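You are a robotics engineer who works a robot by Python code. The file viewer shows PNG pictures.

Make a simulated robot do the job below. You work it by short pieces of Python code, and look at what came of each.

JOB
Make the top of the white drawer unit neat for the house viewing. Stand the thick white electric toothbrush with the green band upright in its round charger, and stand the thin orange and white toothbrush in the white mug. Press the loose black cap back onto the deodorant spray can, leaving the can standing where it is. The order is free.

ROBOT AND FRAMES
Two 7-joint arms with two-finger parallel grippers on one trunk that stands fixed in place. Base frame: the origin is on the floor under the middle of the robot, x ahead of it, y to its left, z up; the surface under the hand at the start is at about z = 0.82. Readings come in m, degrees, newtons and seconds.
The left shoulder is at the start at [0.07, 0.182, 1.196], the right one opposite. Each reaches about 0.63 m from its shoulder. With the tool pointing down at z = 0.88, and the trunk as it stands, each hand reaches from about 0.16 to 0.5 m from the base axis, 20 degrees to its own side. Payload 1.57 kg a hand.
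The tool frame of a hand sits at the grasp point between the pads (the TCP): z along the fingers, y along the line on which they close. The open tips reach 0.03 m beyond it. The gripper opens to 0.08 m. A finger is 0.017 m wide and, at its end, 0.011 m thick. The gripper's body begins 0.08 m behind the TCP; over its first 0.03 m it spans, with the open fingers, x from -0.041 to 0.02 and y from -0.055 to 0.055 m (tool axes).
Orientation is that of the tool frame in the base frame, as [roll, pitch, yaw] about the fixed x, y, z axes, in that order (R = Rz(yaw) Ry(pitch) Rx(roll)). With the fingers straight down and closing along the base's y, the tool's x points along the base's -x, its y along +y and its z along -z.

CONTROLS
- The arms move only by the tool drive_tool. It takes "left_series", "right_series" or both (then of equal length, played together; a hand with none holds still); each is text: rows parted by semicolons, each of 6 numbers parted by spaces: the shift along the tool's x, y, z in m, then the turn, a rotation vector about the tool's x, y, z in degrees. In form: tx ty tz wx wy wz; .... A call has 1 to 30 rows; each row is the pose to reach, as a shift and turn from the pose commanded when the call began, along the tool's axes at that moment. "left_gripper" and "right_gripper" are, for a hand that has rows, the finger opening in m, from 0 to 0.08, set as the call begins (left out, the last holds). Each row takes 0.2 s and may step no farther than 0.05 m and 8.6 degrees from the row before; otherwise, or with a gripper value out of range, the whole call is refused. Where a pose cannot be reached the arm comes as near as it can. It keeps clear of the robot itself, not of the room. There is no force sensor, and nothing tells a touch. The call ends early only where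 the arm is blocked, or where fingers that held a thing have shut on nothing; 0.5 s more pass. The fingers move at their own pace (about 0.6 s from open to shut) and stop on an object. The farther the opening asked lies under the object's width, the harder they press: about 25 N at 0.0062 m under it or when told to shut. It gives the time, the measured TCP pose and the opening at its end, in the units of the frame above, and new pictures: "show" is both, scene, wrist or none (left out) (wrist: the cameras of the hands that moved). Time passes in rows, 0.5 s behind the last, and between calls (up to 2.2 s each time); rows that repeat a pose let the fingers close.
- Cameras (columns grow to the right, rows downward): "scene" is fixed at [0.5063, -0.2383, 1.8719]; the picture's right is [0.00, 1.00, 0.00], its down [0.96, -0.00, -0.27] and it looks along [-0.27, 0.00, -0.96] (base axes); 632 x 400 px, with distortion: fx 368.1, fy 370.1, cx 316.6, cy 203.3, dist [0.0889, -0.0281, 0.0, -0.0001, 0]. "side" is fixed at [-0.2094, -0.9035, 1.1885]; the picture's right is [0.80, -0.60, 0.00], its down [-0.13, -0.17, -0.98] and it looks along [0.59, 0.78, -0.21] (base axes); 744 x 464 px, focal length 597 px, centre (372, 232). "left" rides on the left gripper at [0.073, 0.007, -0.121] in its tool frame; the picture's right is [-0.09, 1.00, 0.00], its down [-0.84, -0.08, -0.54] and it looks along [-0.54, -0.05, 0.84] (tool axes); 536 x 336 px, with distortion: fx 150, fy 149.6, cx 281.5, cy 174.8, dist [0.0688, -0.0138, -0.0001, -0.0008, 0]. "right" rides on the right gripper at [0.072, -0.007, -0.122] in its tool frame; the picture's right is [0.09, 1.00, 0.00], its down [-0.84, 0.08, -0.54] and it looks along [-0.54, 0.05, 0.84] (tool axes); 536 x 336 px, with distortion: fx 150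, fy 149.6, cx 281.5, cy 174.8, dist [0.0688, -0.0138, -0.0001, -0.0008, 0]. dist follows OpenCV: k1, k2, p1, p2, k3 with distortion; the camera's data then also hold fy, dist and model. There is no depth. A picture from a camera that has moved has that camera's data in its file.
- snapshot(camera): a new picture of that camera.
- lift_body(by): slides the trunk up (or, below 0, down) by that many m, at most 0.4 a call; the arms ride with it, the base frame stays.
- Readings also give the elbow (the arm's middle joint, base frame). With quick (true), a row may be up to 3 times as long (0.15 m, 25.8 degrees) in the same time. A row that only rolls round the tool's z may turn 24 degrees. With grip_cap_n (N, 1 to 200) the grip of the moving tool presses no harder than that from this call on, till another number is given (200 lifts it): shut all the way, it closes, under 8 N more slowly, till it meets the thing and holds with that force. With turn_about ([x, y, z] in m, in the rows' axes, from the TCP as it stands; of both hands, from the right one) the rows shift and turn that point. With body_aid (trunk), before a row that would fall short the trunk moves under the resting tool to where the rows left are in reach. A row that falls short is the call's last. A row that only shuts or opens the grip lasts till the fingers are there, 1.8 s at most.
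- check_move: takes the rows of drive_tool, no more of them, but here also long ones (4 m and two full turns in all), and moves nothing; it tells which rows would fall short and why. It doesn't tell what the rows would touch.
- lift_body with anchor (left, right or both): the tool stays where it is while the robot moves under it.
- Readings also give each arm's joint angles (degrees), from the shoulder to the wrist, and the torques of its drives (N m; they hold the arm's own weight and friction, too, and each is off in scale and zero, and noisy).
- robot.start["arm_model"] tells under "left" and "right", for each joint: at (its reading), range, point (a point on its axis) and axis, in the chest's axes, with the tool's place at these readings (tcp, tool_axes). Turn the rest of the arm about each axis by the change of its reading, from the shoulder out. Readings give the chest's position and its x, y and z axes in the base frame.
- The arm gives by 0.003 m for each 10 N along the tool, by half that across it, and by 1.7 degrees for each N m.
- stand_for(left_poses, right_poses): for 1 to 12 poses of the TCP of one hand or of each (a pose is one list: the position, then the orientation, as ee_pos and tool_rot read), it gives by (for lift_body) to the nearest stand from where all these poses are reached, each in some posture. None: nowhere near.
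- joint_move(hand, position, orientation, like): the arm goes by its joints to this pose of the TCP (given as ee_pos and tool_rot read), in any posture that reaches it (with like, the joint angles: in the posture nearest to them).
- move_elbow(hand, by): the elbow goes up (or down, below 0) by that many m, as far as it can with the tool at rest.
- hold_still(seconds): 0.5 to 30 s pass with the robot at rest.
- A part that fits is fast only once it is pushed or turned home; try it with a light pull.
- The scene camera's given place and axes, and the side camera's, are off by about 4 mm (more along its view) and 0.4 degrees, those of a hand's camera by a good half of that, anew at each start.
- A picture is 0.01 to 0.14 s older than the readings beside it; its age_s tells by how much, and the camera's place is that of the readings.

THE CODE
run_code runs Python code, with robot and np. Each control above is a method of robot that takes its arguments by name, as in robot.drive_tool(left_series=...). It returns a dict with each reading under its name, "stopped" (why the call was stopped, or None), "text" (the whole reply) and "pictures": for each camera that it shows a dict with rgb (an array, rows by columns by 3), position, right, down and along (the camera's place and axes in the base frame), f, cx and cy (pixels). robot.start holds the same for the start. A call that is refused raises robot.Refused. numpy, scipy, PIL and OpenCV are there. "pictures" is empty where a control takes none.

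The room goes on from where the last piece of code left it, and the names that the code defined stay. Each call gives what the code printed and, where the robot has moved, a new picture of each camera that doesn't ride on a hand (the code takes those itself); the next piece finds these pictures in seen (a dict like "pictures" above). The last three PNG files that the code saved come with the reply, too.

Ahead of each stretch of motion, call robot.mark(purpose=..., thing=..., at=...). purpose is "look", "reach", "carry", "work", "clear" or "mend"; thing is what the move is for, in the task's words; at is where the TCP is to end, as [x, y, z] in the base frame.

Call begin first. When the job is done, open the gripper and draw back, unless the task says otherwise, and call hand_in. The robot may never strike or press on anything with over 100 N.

Request:
begin()

```text
The code runs in /workdir/runs/start0.
time: 0.0
left_ee_pos: [0.33, -0.0021, 1.2358]
left_tool_rot: [-180.0, -0.1, -180.0]
left_grip_width: 0.0799
left_joint angles: [135.0, -4.2, -91.5, 47.4, 128.7, -115.1, 60.0]
left_joint torques: [6.23, 3.46, 0.91, -1.77, -0.04, 0.03, 0.0]
left_elbow: [0.2238, 0.144, 1.3486]
right_ee_pos: [0.249, -0.3811, 1.2346]
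right_tool_rot: [179.9, 0.0, 180.0]
right_grip_width: 0.0801
right_joint angles: [133.4, -0.5, 73.5, 73.7, 49.3, 113.4, 91.5]
right_joint torques: [4.15, -1.73, -1.91, -1.61, 0.01, 0.0, 0.01]
right_elbow: [0.2239, -0.2024, 1.3501]
trunk travel left (down, up): [-0.833, 0.107]
chest position: [0.0026, -0.0024, 1.1962]
chest axes: [[1.0, -0.0002, -0.0023], [0.0002, 1.0, 0.0015], [0.0023, -0.0015, 1.0]]
at 0 s; pictures: scene, side
```

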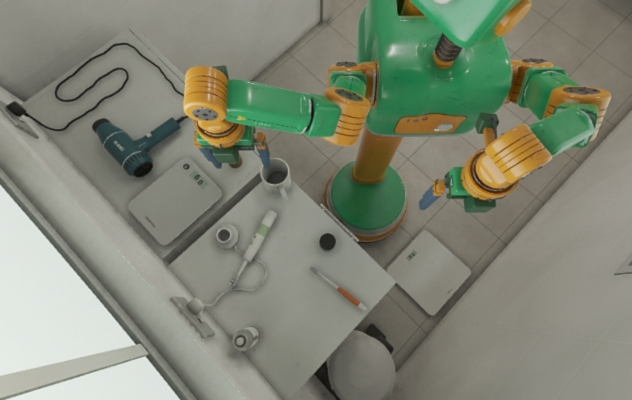

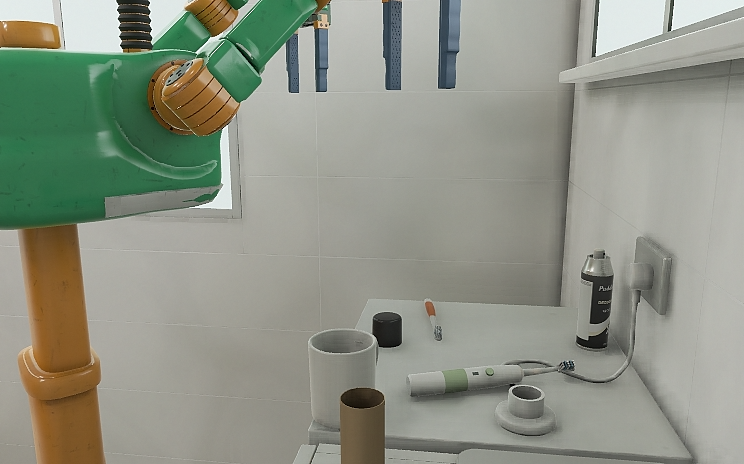

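```python
from PIL import Image
import cv2, json
print(robot.start.keys())
print(json.dumps(robot.start['arm_model'],default=str))
P={}
for c in ['scene','side','left','right']:
    r=robot.snapshot(camera=c); P[c]=r['pictures'][c]
    print(c,{k:v for k,v in P[c].items() if k!='rgb'})
def sv(p,name,box=None,s=3):
    im=Image.fromarray(p['rgb'] if isinstance(p,dict) else p)
    if box: im=im.crop(box)
    im=im.resize((int(im.width*s),int(im.height*s)),Image.BICUBIC); im.save(name)
sv(P['scene'],'a.png',(160,140,410,400),4)
sv(P['left'],'b.png',None,2.5)
sv(P['right'],'c.png',None,2.5)
```

```text
dict_keys(['stopped', 'text', 'time', 'left_ee_pos', 'left_tool_rot', 'left_grip_width', 'left_joint angles', 'left_joint torques', 'left_elbow', 'right_ee_pos', 'right_tool_rot', 'right_grip_width', 'right_joint angles', 'right_joint torques', 'right_elbow', 'trunk travel left (down, up)', 'chest position', 'chest axes', 'pictures', 'arm_model'])
{"left": {"at": [134.97, -4.21, -91.45, 47.42, 128.69, -115.1, 60.01], "range": [[-66.0, 170.0], [-23.0, 147.0], [-147.0, 147.0], [2.0, 144.0], [-164.0, 164.0], [-115.0, 115.0], [-172.0, 172.0]], "point": [[0.0673, 0.1316, -0.0002], [0.0673, 0.1838, -0.0003], [0.1134, 0.1791, 0.046], [0.2202, 0.1457, 0.1525], [0.2615, 0.1091, 0.1928], [0.3233, 0.0017, 0.2514], [0.3235, 0.0016, 0.1964]], "axis": [[0.0, -1.0, 0.0015], [-0.7084, 0.0011, 0.7058], [-0.7039, 0.0724, -0.7066], [0.7095, 0.0242, -0.7043], [-0.4513, 0.7832, -0.4277], [-0.866, -0.5001, -0.002], [-0.0037, 0.0025, 1.0]], "slides": [false, false, false, false, false, false, false], "tcp": [0.3241, 0.0012, 0.0414], "tool_axes": [[-1.0, -0.0003, -0.0037], [-0.0003, 1.0, -0.0025], [0.0037, -0.0025, -1.0]]}, "right": {"at": [133.36, -0.55, 73.45, 73.7, 49.34, 113.35, 91.47], "range":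 [[-66.0, 170.0], [-23.0, 147.0], [-147.0, 147.0], [2.0, 144.0], [-164.0, 164.0], [-115.0, 115.0], [-172.0, 172.0]], "point": [[0.0673, -0.128, 0.0001], [0.0673, -0.1802, 0.0002], [0.1148, -0.1796, 0.0453], [0.2215, -0.1994, 0.1553], [0.2396, -0.2523, 0.1945], [0.2426, -0.378, 0.2492], [0.2429, -0.3781, 0.1942]], "axis": [[0.0, -1.0, 0.0015], [0.6882, -0.0011, -0.7255], [0.7255, 0.0106, 0.6882], [0.6617, -0.2859, -0.6931], [0.0218, -0.9167, 0.3989], [0.9997, 0.0255, 0.0038], [0.0039, -0.0026, -1.0]], "slides": [false, false, false, false, false, false, false], "tcp": [0.2435, -0.3785, 0.0392], "tool_axes": [[-1.0, 0.0001, -0.0039], [0.0002, 1.0, -0.0026], [0.0039, -0.0026, -1.0]]}}
scene {'position': array([ 0.5063, -0.2383,  1.8719]), 'right': array([0.0019, 1.    , 0.    ]), 'down': array([ 0.9625, -0.0019, -0.2711]), 'along': array([-2.711e-01,  5.000e-04, -9.626e-01]), 'f': 368.1, 'cx': 316.6, 'cy': 203.3, 'fy': 370.1, 'dist': array([ 0.0889, -0.0281,  0.    , -0.0001,  0.    ]), 'model': 'radial', 'age_s': 0.104}
side {'position': array([-0.2094, -0.9035,  1.1885]), 'right': array([ 0.798 , -0.6027,  0.    ]), 'down': array([-0.1281, -0.1696, -0.9771]), 'along': array([ 0.5889,  0.7798, -0.2126]), 'f': 597.0, 'cx': 372.0, 'cy': 232.0, 'age_s': 0.085}
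left {'position': array([0.256 , 0.0035, 1.3574]), 'right': array([0.0913, 0.9959, 0.0013]), 'down': array([ 0.8371, -0.0774,  0.5416]), 'along': array([ 0.5394, -0.0483, -0.8407]), 'f': 150.0, 'cx': 281.5, 'cy': 174.8, 'fy': 149.6, 'dist': array([ 0.0688, -0.0138, -0.0001, -0.0008,  0.    ]), 'model': 'radial', 'age_s': 0.031}
right {'position': array([ 0.1763, -0.3899,  1.3553]), 'right': array([-0.0924,  0.9957,  0.0012]), 'down': array([0.8369, 0.077 , 0.5418]), 'along': array([ 0.5394,  0.051 , -0.8404]), 'f': 150.0, 'cx': 281.5, 'cy': 174.8, 'fy': 149.6, 'dist': array([ 0.0688, -0.0138, -0.0001, -0.0008,  0.    ]), 'model': 'radial', 'age_s': 0.035}
at 0 s; pictures: a.png, b.png, c.png
```

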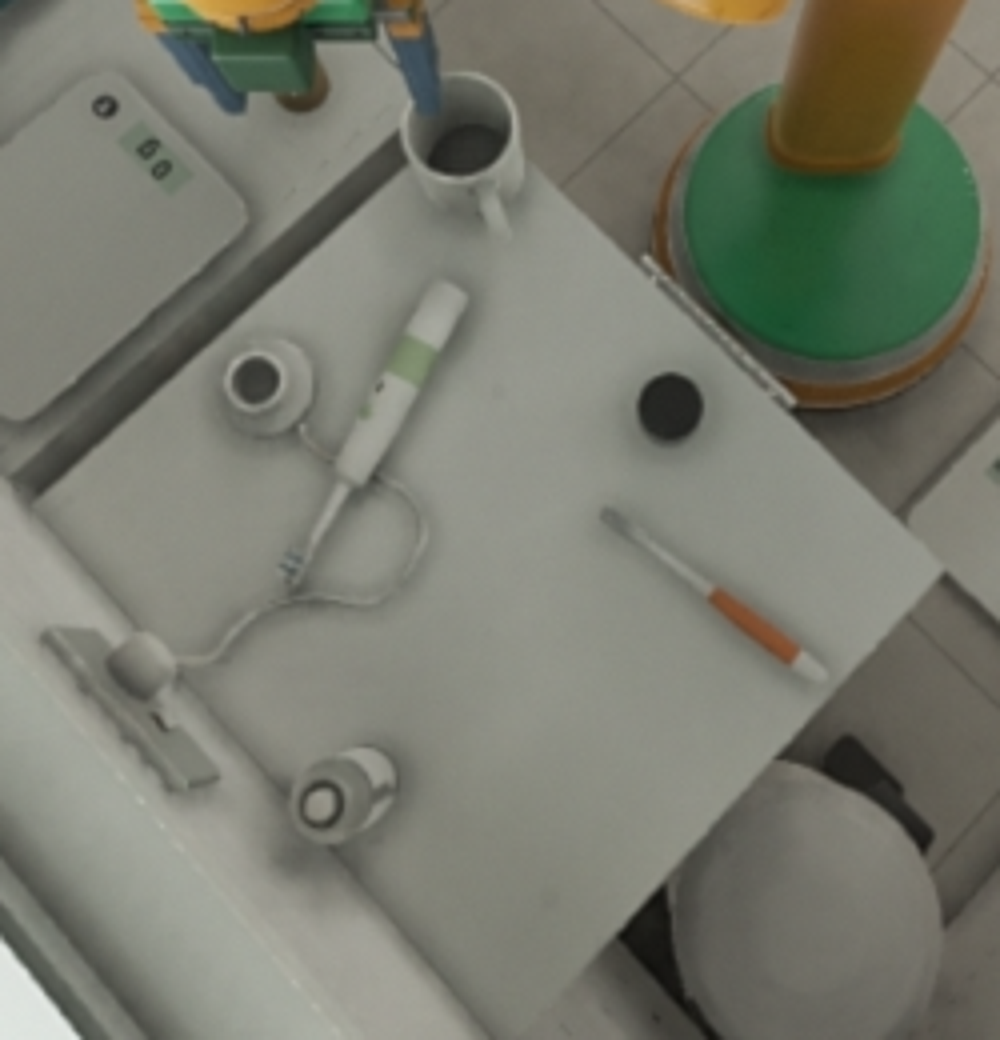

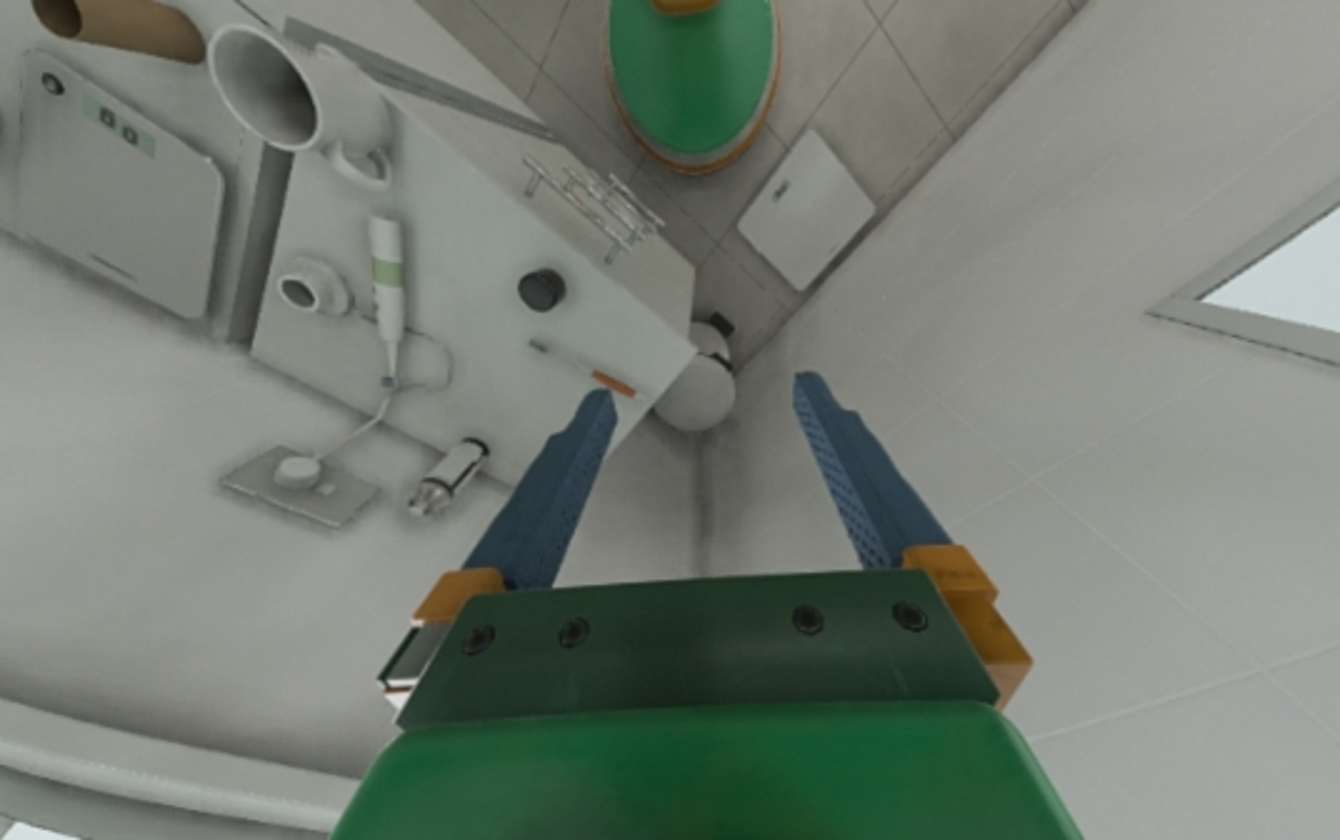

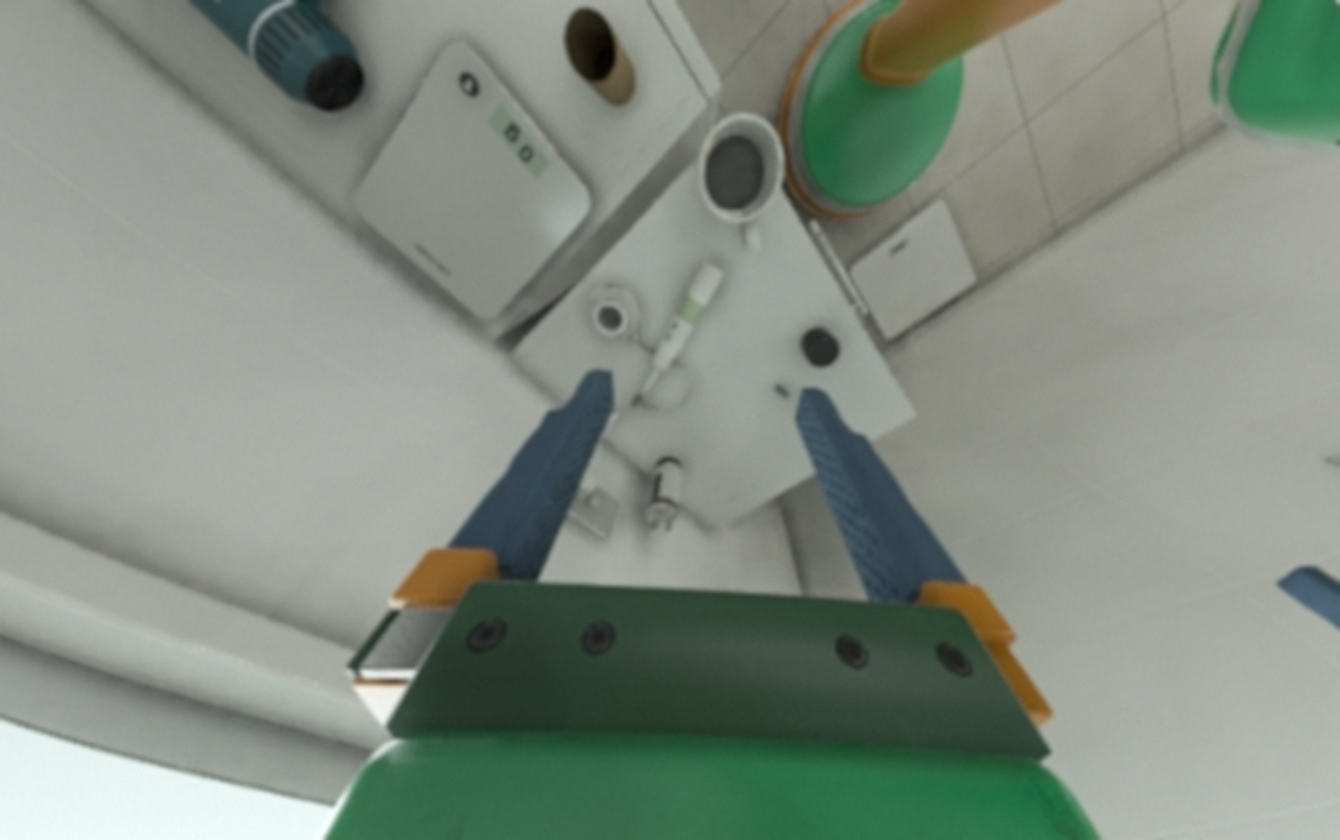

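```python
sv(P['side'],'a.png',(290,280,530,464),5)
sv(P['side'],'b.png',(480,220,720,464),5)
sv(P['scene'],'c.png',None,2)
```

```text
at 0 s; pictures: a.png, b.png, c.png
```

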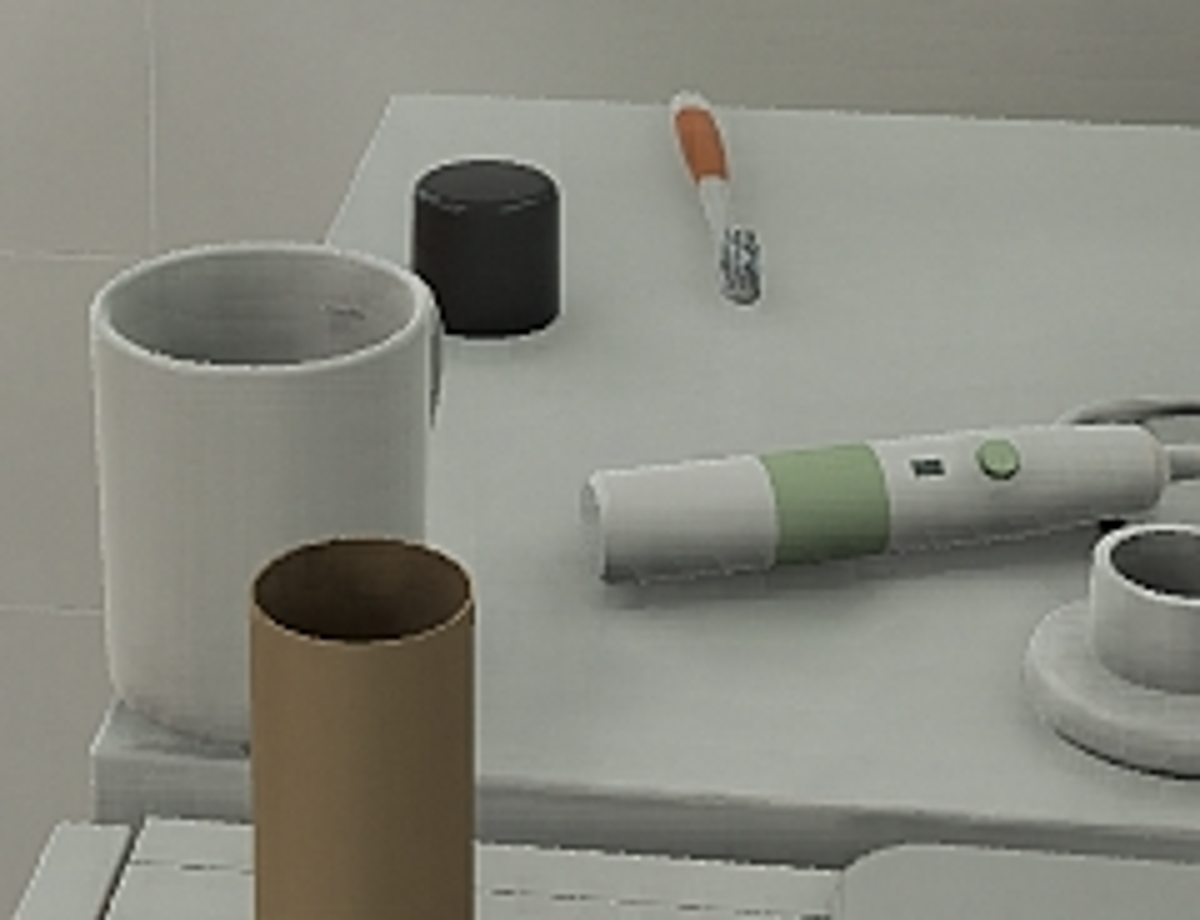

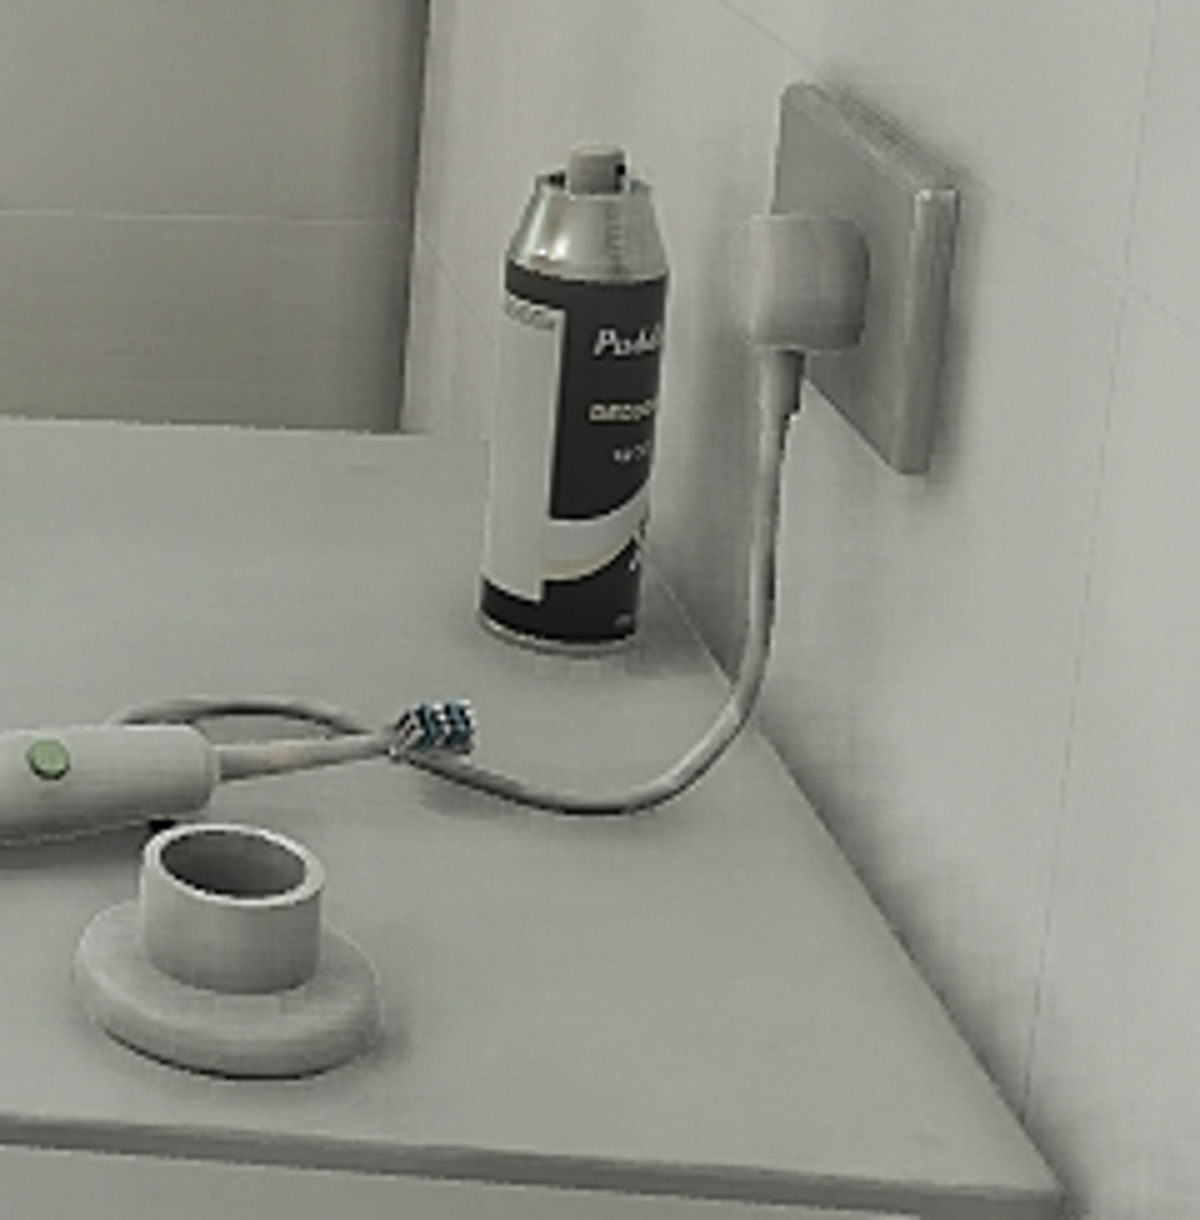

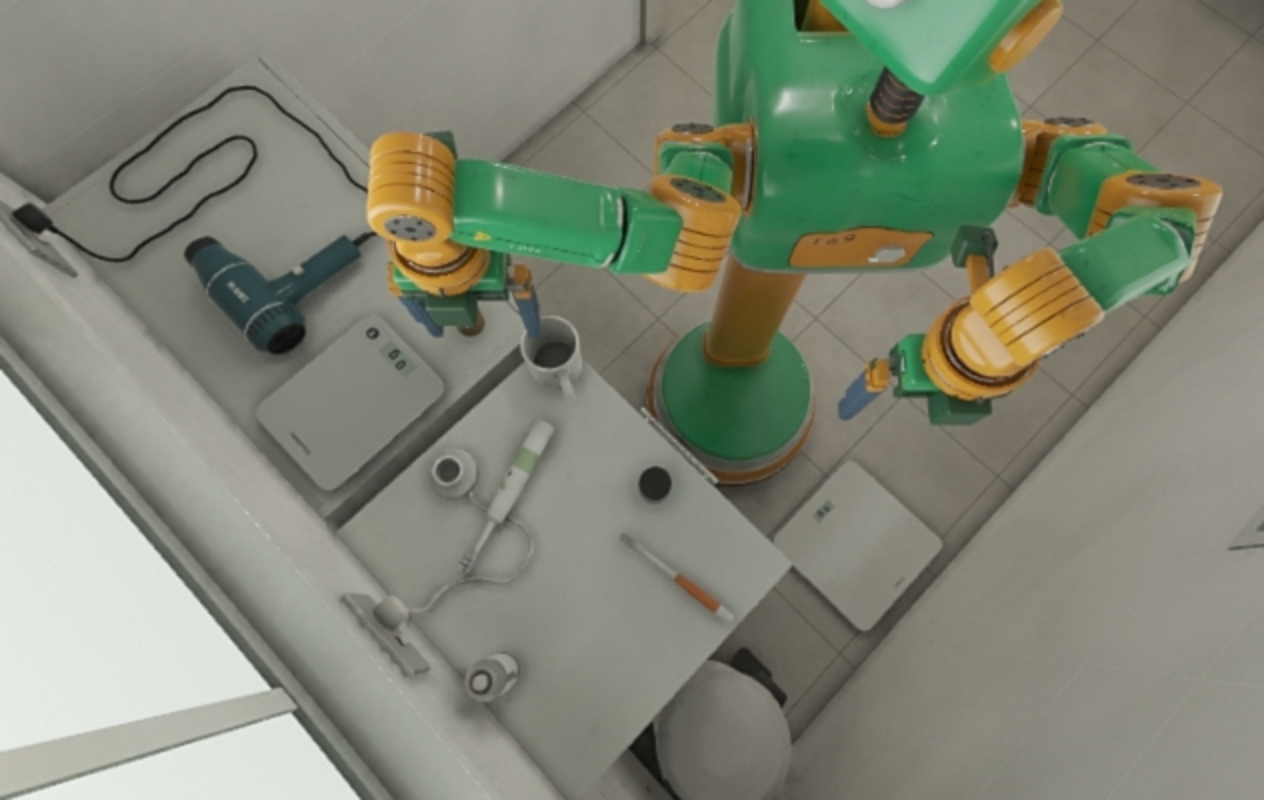

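```python
from scipy.spatial.transform import Rotation as Rot, Slerp
from scipy.optimize import least_squares
def KD(p):
    K=np.array([[p['f'],0,p['cx']],[0,p.get('fy',p['f']),p['cy']],[0,0,1.]])
    return K,np.array(p.get('dist',np.zeros(5)),float)
def camR(p):
    M=np.array([p['right'],p['down'],p['along']],float).T
    u,s,vt=np.linalg.svd(M); return u@vt
def ray(p,uv):
    K,D=KD(p)
    xy=cv2.undistortPointsIter(np.array([[uv]],float),K,D,None,None,(cv2.TERM_CRITERIA_COUNT|cv2.TERM_CRITERIA_EPS,100,1e-10))[0,0]
    d=camR(p)@np.array([xy[0],xy[1],1.]); return np.array(p['position'],float),d/np.linalg.norm(d)
def proj(p,X):
    K,D=KD(p); X=np.atleast_2d(np.array(X,float))
    c=(X-p['position'])@camR(p)
    return cv2.projectPoints(c.reshape(-1,1,3),np.zeros(3),np.zeros(3),K,D)[0].reshape(-1,2)
def onz(p,uv,z):
    o,d=ray(p,uv); return o+d*(z-o[2])/d[2]
def tri(obs):
    A=np.zeros((3,3));b=np.zeros(3)
    for p,uv in obs:
        o,d=ray(p,uv); M=np.eye(3)-np.outer(d,d);A+=M;b+=M@o
    X=np.linalg.solve(A,b)
    return X,[np.round(proj(p,X)[0]-uv,1) for p,uv in obs]
np.set_printoptions(precision=4,suppress=True,linewidth=150)
def S(u,v): return (P['scene'],np.array([160+u/4-.5,140+v/4-.5]))
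def A(u,v): return (P['side'],np.array([290+u/5-.5,280+v/5-.5]))
def B(u,v): return (P['side'],np.array([480+u/5-.5,220+v/5-.5]))
def L(u,v): return (P['left'],np.array([u/2.5-.5,v/2.5-.5]))
def Rr(u,v): return (P['right'],np.array([u/2.5-.5,v/2.5-.5]))
pts={'corner':[S(945,572),A(392,96),L(697,351),Rr(916,412)],
'captop':[S(671,406),A(487,184),L(538,291),Rr(822,348)],
'chg':[S(254,379),B(233,864),L(297,292),Rr(610,317)],
'nozzle':[S(319,804),B(598,151),L(416,508),Rr(660,526)],
'mugtop':[S(460,126),A(263,307),L(265,87),Rr(741,167)],
'eb_base':[S(452,289),A(594,527),L(384,217),Rr(712,267)],
'eb_top':[S(347,480),A(1163,467),L(392,340),Rr(660,366)],
'eb_head':[S(291,572),B(440,728),L(389,381),Rr(639,400)],
'button':[S(366,408),A(997,460)],
'or_a':[S(713,595),A(710,177),L(594,374)],
'or_b':[S(795,656),A(693,110),L(634,393)],
'or_end':[S(826,678),A(688,97)],
'or_head':[S(604,512),A(742,296),L(531,343),Rr(777,385)],
}
for k,v in pts.items():
    print(k,*tri(v),' 2cam',*tri(v[:2]))
```

```text
corner [ 0.4421 -0.0234  0.8199] [array([-1.8,  1.5]), array([-1.4, -0.5]), array([ 0.3, -1.2]), array([0.4, 0.7])]  2cam [ 0.4414 -0.0211  0.8194] [array([-1. ,  1.3]), array([-2.3, -0.5])]
captop [ 0.3361 -0.2124  0.8618] [array([-1.4,  2.3]), array([-2.8,  0.5]), array([-1.2, -1.2]), array([1.1, 0.6])]  2cam [ 0.3345 -0.2124  0.8641] [array([-1.4,  1.6]), array([-3.6, -0.6])]
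chg [ 0.318  -0.4983  0.8584] [array([-0.3,  3.2]), array([-2.7, -0.7]), array([-2.5, -1.4]), array([ 0.2, -0.7])]  2cam [ 0.3124 -0.5009  0.8605] [array([-1.4,  1. ]), array([-4. , -0.2])]
nozzle [ 0.5779 -0.4158  0.9717] [array([-0.9,  1.8]), array([-2.9,  1.2]), array([-1.2, -0.1]), array([0.2, 0.2])]  2cam [ 0.5762 -0.4169  0.9736] [array([-1.5,  1.1]), array([-2.7,  0.3])]
mugtop [ 0.1548 -0.3561  0.9159] [array([-0.9,  3.5]), array([-3.7, -0.6]), array([-3.4, -3.3]), array([ 0.7, -0.3])]  2cam [ 0.1511 -0.3575  0.9181] [array([-1.5,  1.9]), array([-5.6, -1.2])]
eb_base [ 0.2495 -0.3691  0.8367] [array([-1.3,  3.3]), array([-1.7, -0.6]), array([-2.2, -1.9]), array([ 1.4, -0.9])]  2cam [ 0.2446 -0.3694  0.8384] [array([-1.4,  1.5]), array([-4.5, -0.7])]
eb_top [ 0.3864 -0.4354  0.8402] [array([-0.9,  3.5]), array([-4. , -1.4]), array([-1.6, -1.3]), array([-0.1, -0.6])]  2cam [ 0.3808 -0.4383  0.8412] [array([-1.9,  1.5]), array([-5. , -0.2])]
eb_head [ 0.4437 -0.4664  0.8453] [array([0., 2.]), array([-2.7, -0.4]), array([-1. , -0.7]), array([-0.5, -0.1])]  2cam [ 0.4405 -0.4691  0.8467] [array([-1. ,  0.7]), array([-2.4,  0. ])]
button [ 0.3324 -0.4249  0.8522] [array([-1.6,  1.3]), array([-4.4, -0.3])]  2cam [ 0.3324 -0.4249  0.8522] [array([-1.6,  1.3]), array([-4.4, -0.3])]
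or_a [ 0.4604 -0.1819  0.8305] [array([-0.6,  2.3]), array([-1.9, -1.1]), array([-0.5, -1.1])]  2cam [ 0.4576 -0.1833  0.8301] [array([-1.1,  1.2]), array([-2.6, -0.3])]
or_b [ 0.4989 -0.1285  0.8315] [array([-1.1,  1.9]), array([-2.7, -0.6]), array([-0.2, -0.4])]  2cam [ 0.4979 -0.1292  0.8314] [array([-1.3,  1.5]), array([-2.9, -0.4])]
or_end [ 0.5125 -0.1091  0.8281] [array([-1.6,  1.7]), array([-3.3, -0.4])]  2cam [ 0.5125 -0.1091  0.8281] [array([-1.6,  1.7]), array([-3.3, -0.4])]
or_head [ 0.4063 -0.2575  0.8271] [array([-0.8,  3. ]), array([-1.3, -2.4]), array([-0.4, -1.8]), array([-0. , -0.5])]  2cam [ 0.4013 -0.2587  0.8252] [array([-1.2,  1.3]), array([-3.1, -0.4])]
at 0 s; pictures: none, as the robot has not moved
```

```python
am=robot.start['arm_model']['right']
AT=np.array(am['at']);RG=np.array(am['range']);PT=np.array(am['point']);AX=np.array(am['axis']);AX/=np.linalg.norm(AX,axis=1)[:,None]
TCP0=np.array(am['tcp']);TA0=np.array(am['tool_axes']).T
CH=np.array(robot.start['chest position']);CA=np.array(robot.start['chest axes']).T
def fk(q,dz=0):
    R=np.eye(3);t=np.zeros(3);js=[]
    for i in range(7):
        js.append(R@PT[i]+t)
        Ri=Rot.from_rotvec(AX[i]*np.radians(q[i]-AT[i])).as_matrix()
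        t=R@(PT[i]-Ri@PT[i])+t;R=R@Ri
    o=CH+[0,0,dz]
    return CA@(R@TCP0+t)+o,CA@R@TA0,np.array([CA@j+o for j in js])
print(fk(AT))
print(np.linalg.norm(PT[3]-PT[1]),np.linalg.norm(PT[5]-PT[3]),np.linalg.norm(TCP0-PT[5]))
for n,o in [('backR',B(1062,1185)),('back2',B(730,680)),('frontR',A(92,750)),('backR',Rr(512,352)),('backL',Rr(718,530)),('backR',L(251,351))]:
    print(n,onz(*o,0.82))
print('tube',tri([A(363,590),Rr(591,45)]))
print('plug',tri([B(760,280),S(160,652),L(305,467)]))
r=robot.check_move(right_series="0 0 0.2 0 0 90; 0 0 0.3 0 0 170")
print(r)
r=robot.check_move(right_series="0 0 0.2 0 0 -90; 0 0 0.3 0 0 -170")
print(r)
sv(P['side'],'a.png',(270,0,480,110),6)
sv(P['scene'],'b.png',(180,110,300,200),8)
sv(P['scene'],'c.png',(400,150,520,240),8)
```

```text
(array([ 0.2461, -0.381 ,  1.2343]), array([[-1.    ,  0.0004,  0.0016],
       [ 0.0003,  1.    , -0.0011],
       [-0.0016, -0.0011, -1.    ]]), array([[ 0.0699, -0.1304,  1.196 ],
       [ 0.0699, -0.1826,  1.196 ],
       [ 0.1175, -0.1821,  1.241 ],
       [ 0.2244, -0.2021,  1.3507],
       [ 0.2426, -0.255 ,  1.3898],
       [ 0.2457, -0.3808,  1.4443],
       [ 0.2459, -0.3808,  1.3893]]))
0.2195501992711462 0.20288021096203543 0.21000252379435827
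backR [ 0.4058 -0.6538  0.82  ]
back2 [ 0.5914 -0.4692  0.82  ]
frontR [ 0.1075 -0.3613  0.82  ]
backR [ 0.3968 -0.6501  0.82  ]
backL [ 0.7363 -0.3111  0.82  ]
backR [ 0.3979 -0.6448  0.82  ]
tube (array([ 0.0923, -0.4884,  0.9184]), [array([-0.1, -0. ]), array([-0. ,  0.1])])
plug (array([ 0.4981, -0.5125,  0.9696]), [array([-3.8,  0.7]), array([-0.5,  3.1]), array([-2.5, -0.8])])
{'stopped': None, 'text': 'right hand would fall short: row 2 (row 2: joint 6, 7 at its end (1 is at the shoulder); short by 0.085 m and 70.0 degrees; another posture of the arm reaches the last pose; with body_aid the robot looks for a place from which the rows are in reach)', 'right hand would fall short': 'row 2 (row 2: joint 6, 7 at its end (1 is at the shoulder); short by 0.085 m and 70.0 degrees; another posture of the arm reaches the last pose; with body_aid the robot looks for a place from which the rows are in reach)', 'pictures': {}}
{'stopped': None, 'text': 'every row is in reach', 'every row is in reach': '', 'pictures': {}}
at 0 s; pictures: scene, side, a.png, b.png, c.png
```

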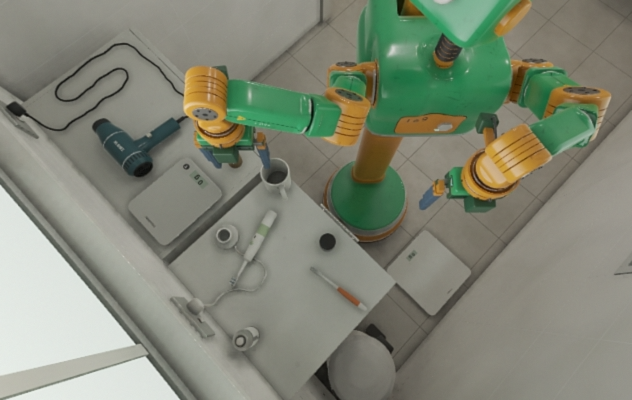

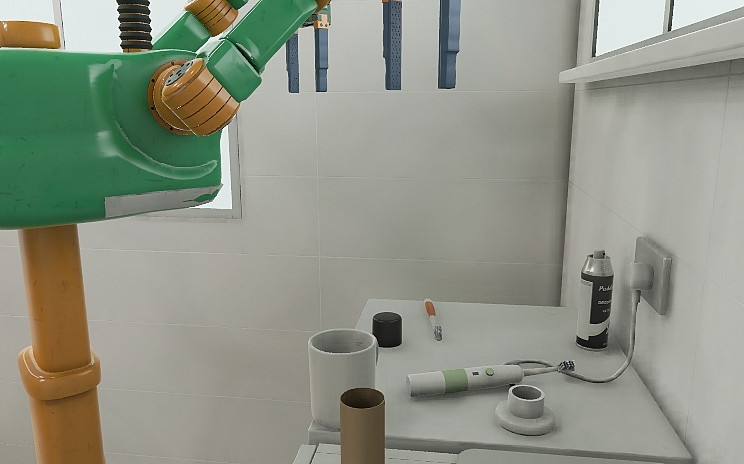

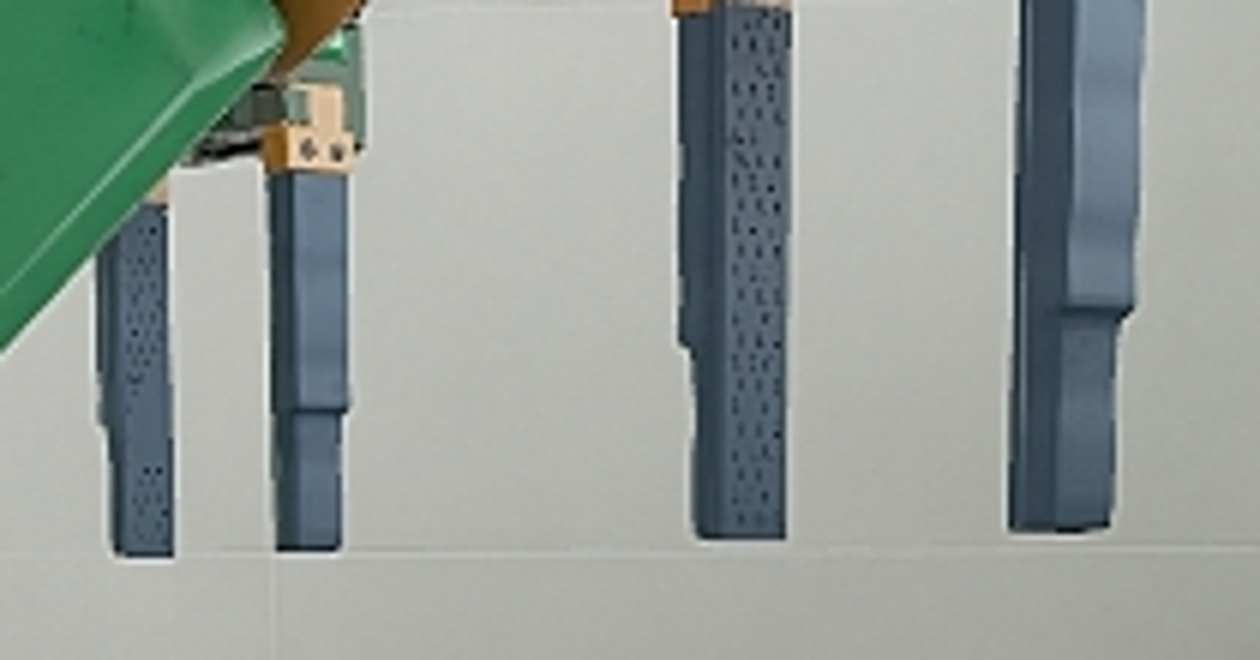

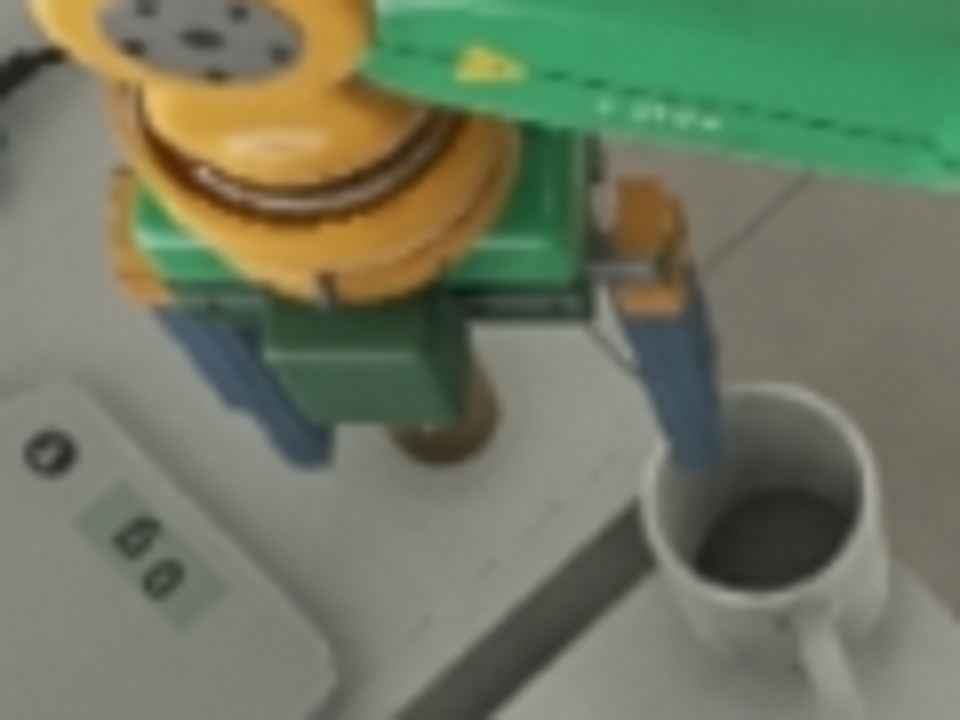

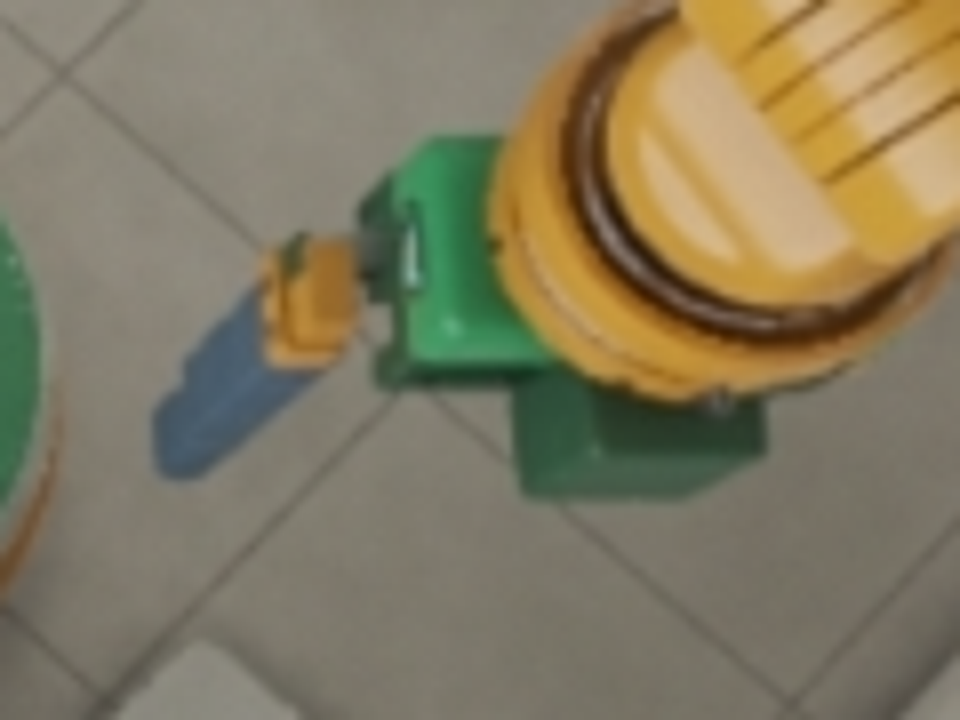

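```python
def RH(psi,th):
    p,t=np.radians([psi,th])
    z=np.array([np.sin(t)*np.cos(p),np.sin(t)*np.sin(p),-np.cos(t)]);x=np.array([np.cos(t)*np.cos(p),np.cos(t)*np.sin(p),np.sin(t)])
    return np.array([x,np.cross(z,x),z]).T
def rod(a,t):
    K=np.array([[0,-a[2],a[1]],[a[2],0,-a[0]],[-a[1],a[0],0]]);return np.eye(3)+np.sin(t)*K+(1-np.cos(t))*K@K
def fkj(q,dz=0):
    R=np.eye(3);t=np.zeros(3);js=[];ax=[]
    for i in range(7):
        js.append(R@PT[i]+t);ax.append(R@AX[i])
        Ri=rod(AX[i],np.radians(q[i]-AT[i]));t=R@(PT[i]-Ri@PT[i])+t;R=R@Ri
    o=CH+[0.003,0,dz]
    p=CA@(R@TCP0+t)+o;js=np.array(js)@CA.T+o;ax=np.array(ax)@CA.T
    J=np.vstack([np.cross(ax,p-js).T,ax.T])
    return p,CA@R@TA0,js,J
def ik(p,R,q0,dz=0,it=60):
    q=np.array(q0,float);W=np.array([1,1,1,.2,.2,.2])
    for k in range(it):
        pp,RR,js,J=fkj(q,dz)
        e=np.r_[p-pp,Rot.from_matrix(R@RR.T).as_rotvec()]*W
        if np.linalg.norm(e)<1e-4:break
        Jw=J*W[:,None];free=np.ones(7)
        for _ in range(2):
            Jf=Jw*free
            dq=np.degrees(Jf.T@np.linalg.solve(Jf@Jf.T+1e-4*np.eye(6),e))
            free=free*~(((q>=RG[:,1]-1.01)&(dq>0))|((q<=RG[:,0]+1.01)&(dq<0)))
        dq*=min(1,10/max(1e-9,abs(dq).max()))
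        q=np.clip(q+dq,RG[:,0]+1,RG[:,1]-1)
    return q,np.linalg.norm(e),js
def lin(p0,R0,p1,R1,n):
    rv=Rot.from_matrix(R1@R0.T).as_rotvec()
    return [(p0+(p1-p0)*s,Rot.from_rotvec(rv*s).as_matrix()@R0) for s in np.arange(1,n+1)/n]
def G(pt,psi,th,off):
    R=RH(psi,th);return np.r_[np.array(pt)-R[:,2]*off,psi,th]
def sim(keys,dz,q=AT,cur=None):
    cur=np.array([0.249,-0.381,1.2346+dz,-180,0]) if cur is None else cur
    for n,k in keys:
        worst=0;minel=9
        for s in np.arange(1,16)/15:
            c=cur+(k-cur)*s
            q,e,js=ik(c[:3],RH(*c[3:]),q,dz);worst=max(worst,e);minel=min(minel,js[3][2])
        cur=k
        print(f'{n:10s}',np.round(q).astype(int),'err %.4f worst %.4f'%(e,worst),'elb',np.round(js[3],3),'wr',np.round(js[5],3),'d %.3f'%np.linalg.norm(js[5]-js[1]))
    return q
for dz in [-0.06,-0.1,-0.14]:
    print(dz)
    sim([('cap',G([.336,-.212,.848],-25,50,.012)),('cap up',G([.45,-.3,1.0],-25,50,.012)),('can up',G([.578,-.416,1.015],-25,50,.012)),('can',G([.578,-.416,.965],-25,50,.012)),
     ('back',G([.5,-.38,1.03],-25,45,.012)),('eb up',G([.305,-.396,.9],-26,0,.017)),('eb',G([.305,-.396,.835],-26,0,.017)),('eb up',G([.305,-.396,.9],-26,10,.017)),
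     ('chg up',G([.318,-.498,.96],-80,90,.017)),('chg',G([.318,-.498,.9],-80,90,.017)),('back',G([.312,-.46,.92],-80,85,.017)),
     ('or up',G([.46,-.19,.9],-126,-30,.025)),('or',G([.46,-.18,.826],-126,-30,.025)),('or up',G([.42,-.22,.98],-126,0,.025)),
     ('mug up',G([.155,-.356,1.03],-150,60,.025)),('mug',G([.155,-.356,.92],-150,50,.025))],dz)
```

```text
-0.06
cap        [-27   0 -15 140 145  71  34] err 0.0000 worst 0.0445 elb [-0.009 -0.178  0.932] wr [ 0.182 -0.14   0.991] d 0.186
cap up     [ 33  -1  14 127 163 107  -3] err 0.0000 worst 0.0010 elb [ 0.21  -0.183  0.965] wr [ 0.296 -0.228  1.143] d 0.228
can up     [ 67  12  31  60 163  72 -12] err 0.0000 worst 0.0001 elb [ 0.275 -0.238  1.07 ] wr [ 0.424 -0.344  1.158] d 0.387
can        [ 60   9  36  59 163  65 -14] err 0.0000 worst 0.0000 elb [ 0.267 -0.231  1.046] wr [ 0.424 -0.344  1.108] d 0.387
back       [ 59   3  33  95 158 100 -20] err 0.0000 worst 0.0000 elb [ 0.269 -0.205  1.04 ] wr [ 0.358 -0.314  1.187] d 0.318
eb up      [ 65   2  67  96 114 114 -61] err 0.0000 worst 0.0001 elb [ 0.275 -0.209  1.053] wr [ 0.305 -0.396  1.127] d 0.315
eb         [ 58  -1  74  92 122 104 -57] err 0.0000 worst 0.0000 elb [ 0.262 -0.201  1.025] wr [ 0.305 -0.396  1.062] d 0.324
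eb up      [ 63  -3  69 110 121 112 -67] err 0.0000 worst 0.0000 elb [ 0.272 -0.192  1.043] wr [ 0.269 -0.379  1.124] d 0.278
chg up     [ 16 -20  48 107  85  30  66] err 0.0000 worst 0.0001 elb [ 0.146 -0.122  0.938] wr [ 0.279 -0.274  0.96 ] d 0.286
chg        [  9 -14  43  91  72  38  92] err 0.0000 worst 0.0000 elb [ 0.124 -0.145  0.926] wr [ 0.279 -0.274  0.9  ] d 0.326
back       [  6 -22  36 107  86  42  72] err 0.0000 worst 0.0001 elb [ 0.112 -0.113  0.931] wr [ 0.273 -0.237  0.94 ] d 0.285
or up      [ 71 -22  71  87 137 111  73] err 0.0000 worst 0.0001 elb [ 0.275 -0.121  1.075] wr [ 0.391 -0.285  1.103] d 0.336
or         [ 60 -22  73  81 147 100  74] err 0.0001 worst 0.0001 elb [ 0.259 -0.121  1.037] wr [ 0.391 -0.275  1.029] d 0.348
or up      [ 84 -22  56  70 107 114  83] err 0.0144 worst 0.0144 elb [ 0.283 -0.12   1.144] wr [ 0.437 -0.232  1.215] d 0.376
mug up     [ 51 -19  37 113  55 107  49] err 0.0000 worst 0.0492 elb [ 0.247 -0.125  1.016] wr [ 0.331 -0.254  1.148] d 0.268
mug        [ 37 -22  45 116  78 108  64] err 0.0000 worst 0.0000 elb [ 0.211 -0.116  0.979] wr [ 0.311 -0.266  1.071] d 0.260
-0.1
cap        [  0  31 -42 143 152 106  64] err 0.0160 worst 0.0513 elb [ 0.089 -0.282  0.901] wr [ 0.193 -0.127  0.98 ] d 0.176
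cap up     [ 45  -5  16 126 156 114 -12] err 0.0001 worst 0.0196 elb [ 0.242 -0.17   0.956] wr [ 0.296 -0.228  1.143] d 0.232
can up     [ 73  14  27  57 163  77 -11] err 0.0000 worst 0.0000 elb [ 0.279 -0.245  1.055] wr [ 0.424 -0.344  1.158] d 0.391
can        [ 65  11  32  60 163  71 -13] err 0.0000 worst 0.0000 elb [ 0.273 -0.237  1.024] wr [ 0.424 -0.344  1.108] d 0.387
back       [ 66   6  28  91 158 105 -18] err 0.0000 worst 0.0000 elb [ 0.278 -0.217  1.027] wr [ 0.358 -0.314  1.187] d 0.326
eb up      [ 76   2  67  95 104 114 -65] err 0.0000 worst 0.0000 elb [ 0.286 -0.209  1.05 ] wr [ 0.305 -0.396  1.127] d 0.317
eb         [ 67  -1  75  95 112 105 -62] err 0.0000 worst 0.0000 elb [ 0.277 -0.2    1.017] wr [ 0.305 -0.396  1.062] d 0.317
eb up      [ 74  -3  68 110 110 112 -72] err 0.0000 worst 0.0000 elb [ 0.286 -0.193  1.043] wr [ 0.269 -0.379  1.124] d 0.279
chg up     [ 21 -22  49 115  98  30  46] err 0.0001 worst 0.0001 elb [ 0.163 -0.117  0.907] wr [ 0.278 -0.274  0.96 ] d 0.263
chg        [ 13 -18  46 102  80  33  75] err 0.0000 worst 0.0000 elb [ 0.137 -0.129  0.893] wr [ 0.279 -0.274  0.9  ] d 0.299
back       [  8 -22  34 117  95  45  56] err 0.0000 worst 0.0001 elb [ 0.12  -0.112  0.893] wr [ 0.273 -0.237  0.94 ] d 0.259
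or up      [ 79 -22  73  87 130 114  73] err 0.0009 worst 0.0009 elb [ 0.281 -0.121  1.064] wr [ 0.392 -0.286  1.103] d 0.335
or         [ 62 -22  66  86 147 108  77] err 0.0001 worst 0.0009 elb [ 0.263 -0.12   1.005] wr [ 0.391 -0.275  1.029] d 0.338
or up      [101 -22  74  62  90 114  84] err 0.0269 worst 0.0288 elb [ 0.281 -0.12   1.126] wr [ 0.43  -0.222  1.217] d 0.379
mug up     [ 60 -18  36 112  48 105  44] err 0.0000 worst 0.0441 elb [ 0.264 -0.127  1.004] wr [ 0.331 -0.254  1.148] d 0.273
mug        [ 45 -22  44 119  69 107  56] err 0.0000 worst 0.0000 elb [ 0.232 -0.115  0.96 ] wr [ 0.311 -0.266  1.071] d 0.253
-0.14
cap        [  6  13 -35 143 144 114  42] err 0.0341 worst 0.0545 elb [ 0.111 -0.22   0.843] wr [ 0.213 -0.109  0.979] d 0.176
cap up     [ 59 -14  23 122 141 114 -26] err 0.0000 worst 0.0346 elb [ 0.267 -0.137  0.964] wr [ 0.296 -0.228  1.143] d 0.244
can up     [ 84  11  34  50 152  77 -14] err 0.0001 worst 0.0001 elb [ 0.285 -0.238  1.054] wr [ 0.424 -0.344  1.158] d 0.399
can        [ 74   9  37  58 155  74 -16] err 0.0000 worst 0.0000 elb [ 0.283 -0.23   1.016] wr [ 0.424 -0.344  1.108] d 0.390
back       [ 78   3  32  85 148 106 -23] err 0.0000 worst 0.0000 elb [ 0.289 -0.207  1.029] wr [ 0.358 -0.314  1.187] d 0.340
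eb up      [ 85   2  66  92  94 114 -66] err 0.0000 worst 0.0001 elb [ 0.29  -0.21   1.047] wr [ 0.305 -0.396  1.127] d 0.323
eb         [ 76  -1  74  96 103 106 -65] err 0.0000 worst 0.0000 elb [ 0.287 -0.201  1.01 ] wr [ 0.305 -0.396  1.062] d 0.315
eb up      [ 84  -2  67 107 100 111 -74] err 0.0000 worst 0.0000 elb [ 0.292 -0.194  1.042] wr [ 0.269 -0.379  1.124] d 0.286
chg up     [ 27 -22  48 122 108  33  28] err 0.0000 worst 0.0000 elb [ 0.182 -0.116  0.877] wr [ 0.278 -0.274  0.96 ] d 0.245
chg        [ 19 -22  49 111  91  30  56] err 0.0000 worst 0.0000 elb [ 0.155 -0.118  0.863] wr [ 0.279 -0.274  0.9  ] d 0.274
back       [ 12 -22  33 124 102  48  42] err 0.0001 worst 0.0001 elb [ 0.136 -0.112  0.858] wr [ 0.273 -0.237  0.94 ] d 0.237
or up      [ 88 -22  75  86 122 114  73] err 0.0020 worst 0.0020 elb [ 0.284 -0.121  1.062] wr [ 0.393 -0.287  1.103] d 0.340
or         [ 68 -22  65  88 142 114  78] err 0.0015 worst 0.0041 elb [ 0.271 -0.12   0.986] wr [ 0.392 -0.276  1.029] d 0.334
or up      [108 -22  76  59  86 114  85] err 0.0037 worst 0.0283 elb [ 0.269 -0.121  1.133] wr [ 0.424 -0.222  1.216] d 0.388
mug up     [ 70 -18  37 108  41 102  41] err 0.0000 worst 0.0526 elb [ 0.277 -0.127  0.999] wr [ 0.331 -0.254  1.148] d 0.283
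mug        [ 55 -22  44 119  60 104  50] err 0.0000 worst 0.0001 elb [ 0.252 -0.115  0.948] wr [ 0.311 -0.266  1.071] d 0.253
at 0 s; pictures: none, as the robot has not moved
```

```python
from PIL import ImageDraw
def view(p,c,half,s,curves=(),grid=False,gain=True):
    u0,v0=int(round(c[0]-half[0])),int(round(c[1]-half[1]));w,h=2*half[0],2*half[1]
    im=Image.fromarray(p['rgb']).crop((u0,v0,u0+w,v0+h))
    if gain:
        a=np.array(im).astype(float);lo,hi=np.percentile(a,[0.3,99.9]);im=Image.fromarray(np.clip((a-lo)/(hi-lo)*255,0,255).astype(np.uint8))
    im=im.resize((w*s,h*s),Image.BICUBIC);d=ImageDraw.Draw(im)
    for cv in curves:
        uv=(proj(p,cv)+.5-[u0,v0])*s
        for x,y in uv: d.ellipse([x-1,y-1,x+1,y+1],fill=(255,0,0))
    d.text((3,3),f'{u0},{v0} x{s}',fill=(255,255,0))
    return im
def sheet(ims,name,cols):
    w=max(i.width for i in ims);h=max(i.height for i in ims);rows=-(-len(ims)//cols)
    o=Image.new('RGB',(w*cols,h*rows))
    for k,i in enumerate(ims):o.paste(i,((k%cols)*w,(k//cols)*h))
    o.save(name)
def circ(c,r,n=36,ax=(0,0,1)):
    ax=np.array(ax,float);ax/=np.linalg.norm(ax);e1=np.cross(ax,[0.3,0.9,0.1]);e1/=np.linalg.norm(e1);e2=np.cross(ax,e1)
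    t=np.linspace(0,2*np.pi,n,endpoint=False);return np.array(c)+r*(np.outer(np.cos(t),e1)+np.outer(np.sin(t),e2))
known=[('side',[.2405,-.3411,1.2046],(727,540)),('side',[.2575,-.3411,1.2046],(786,540)),('side',[.2405,-.4211,1.2046],(1009,532)),('side',[.3385,.0379,1.2058],(174,557)),('side',[.3215,-.0421,1.2058],(277,551))]
known=[(c,np.array(X),np.array([270+u/6-.5,v/6-.5])) for c,X,(u,v) in known]
for c,X,uv in known: print(proj(P[c],X)[0]-uv)
def pose(r,h='right'): return np.array(r[h+'_ee_pos']),Rot.from_euler('xyz',r[h+'_tool_rot'],degrees=True).as_matrix()
def fing(p,R,w):
    out=[]
    for sy in (-1,1):
        for sx in (-1,1):
            out+= [[sx*.0085,sy*w/2,z] for z in np.arange(.03,-.06,-.005)]+[[sx*.0085,sy*(w/2+.011),.03]]
    return np.array(out)@R.T+p
fr=fing(*pose(robot.start),.08);fl=fing(*pose(robot.start,'left'),.08)
sheet([view(P['right'],(282,190),(80,50),8,[fr]),view(P['left'],(282,190),(80,50),8,[fl])],'a.png',1)
sheet([view(P['scene'],(240,155),(45,30),12,[fr]),view(P['scene'],(440,195),(45,30),12,[fl])],'b.png',1)
```

```text
[-1.5462 -1.4244]
[-0.2152 -1.2264]
[-1.7333 -1.466 ]
[-0.2759 -0.2433]
[-1.7959  0.0157]
at 0 s; pictures: a.png, b.png
```

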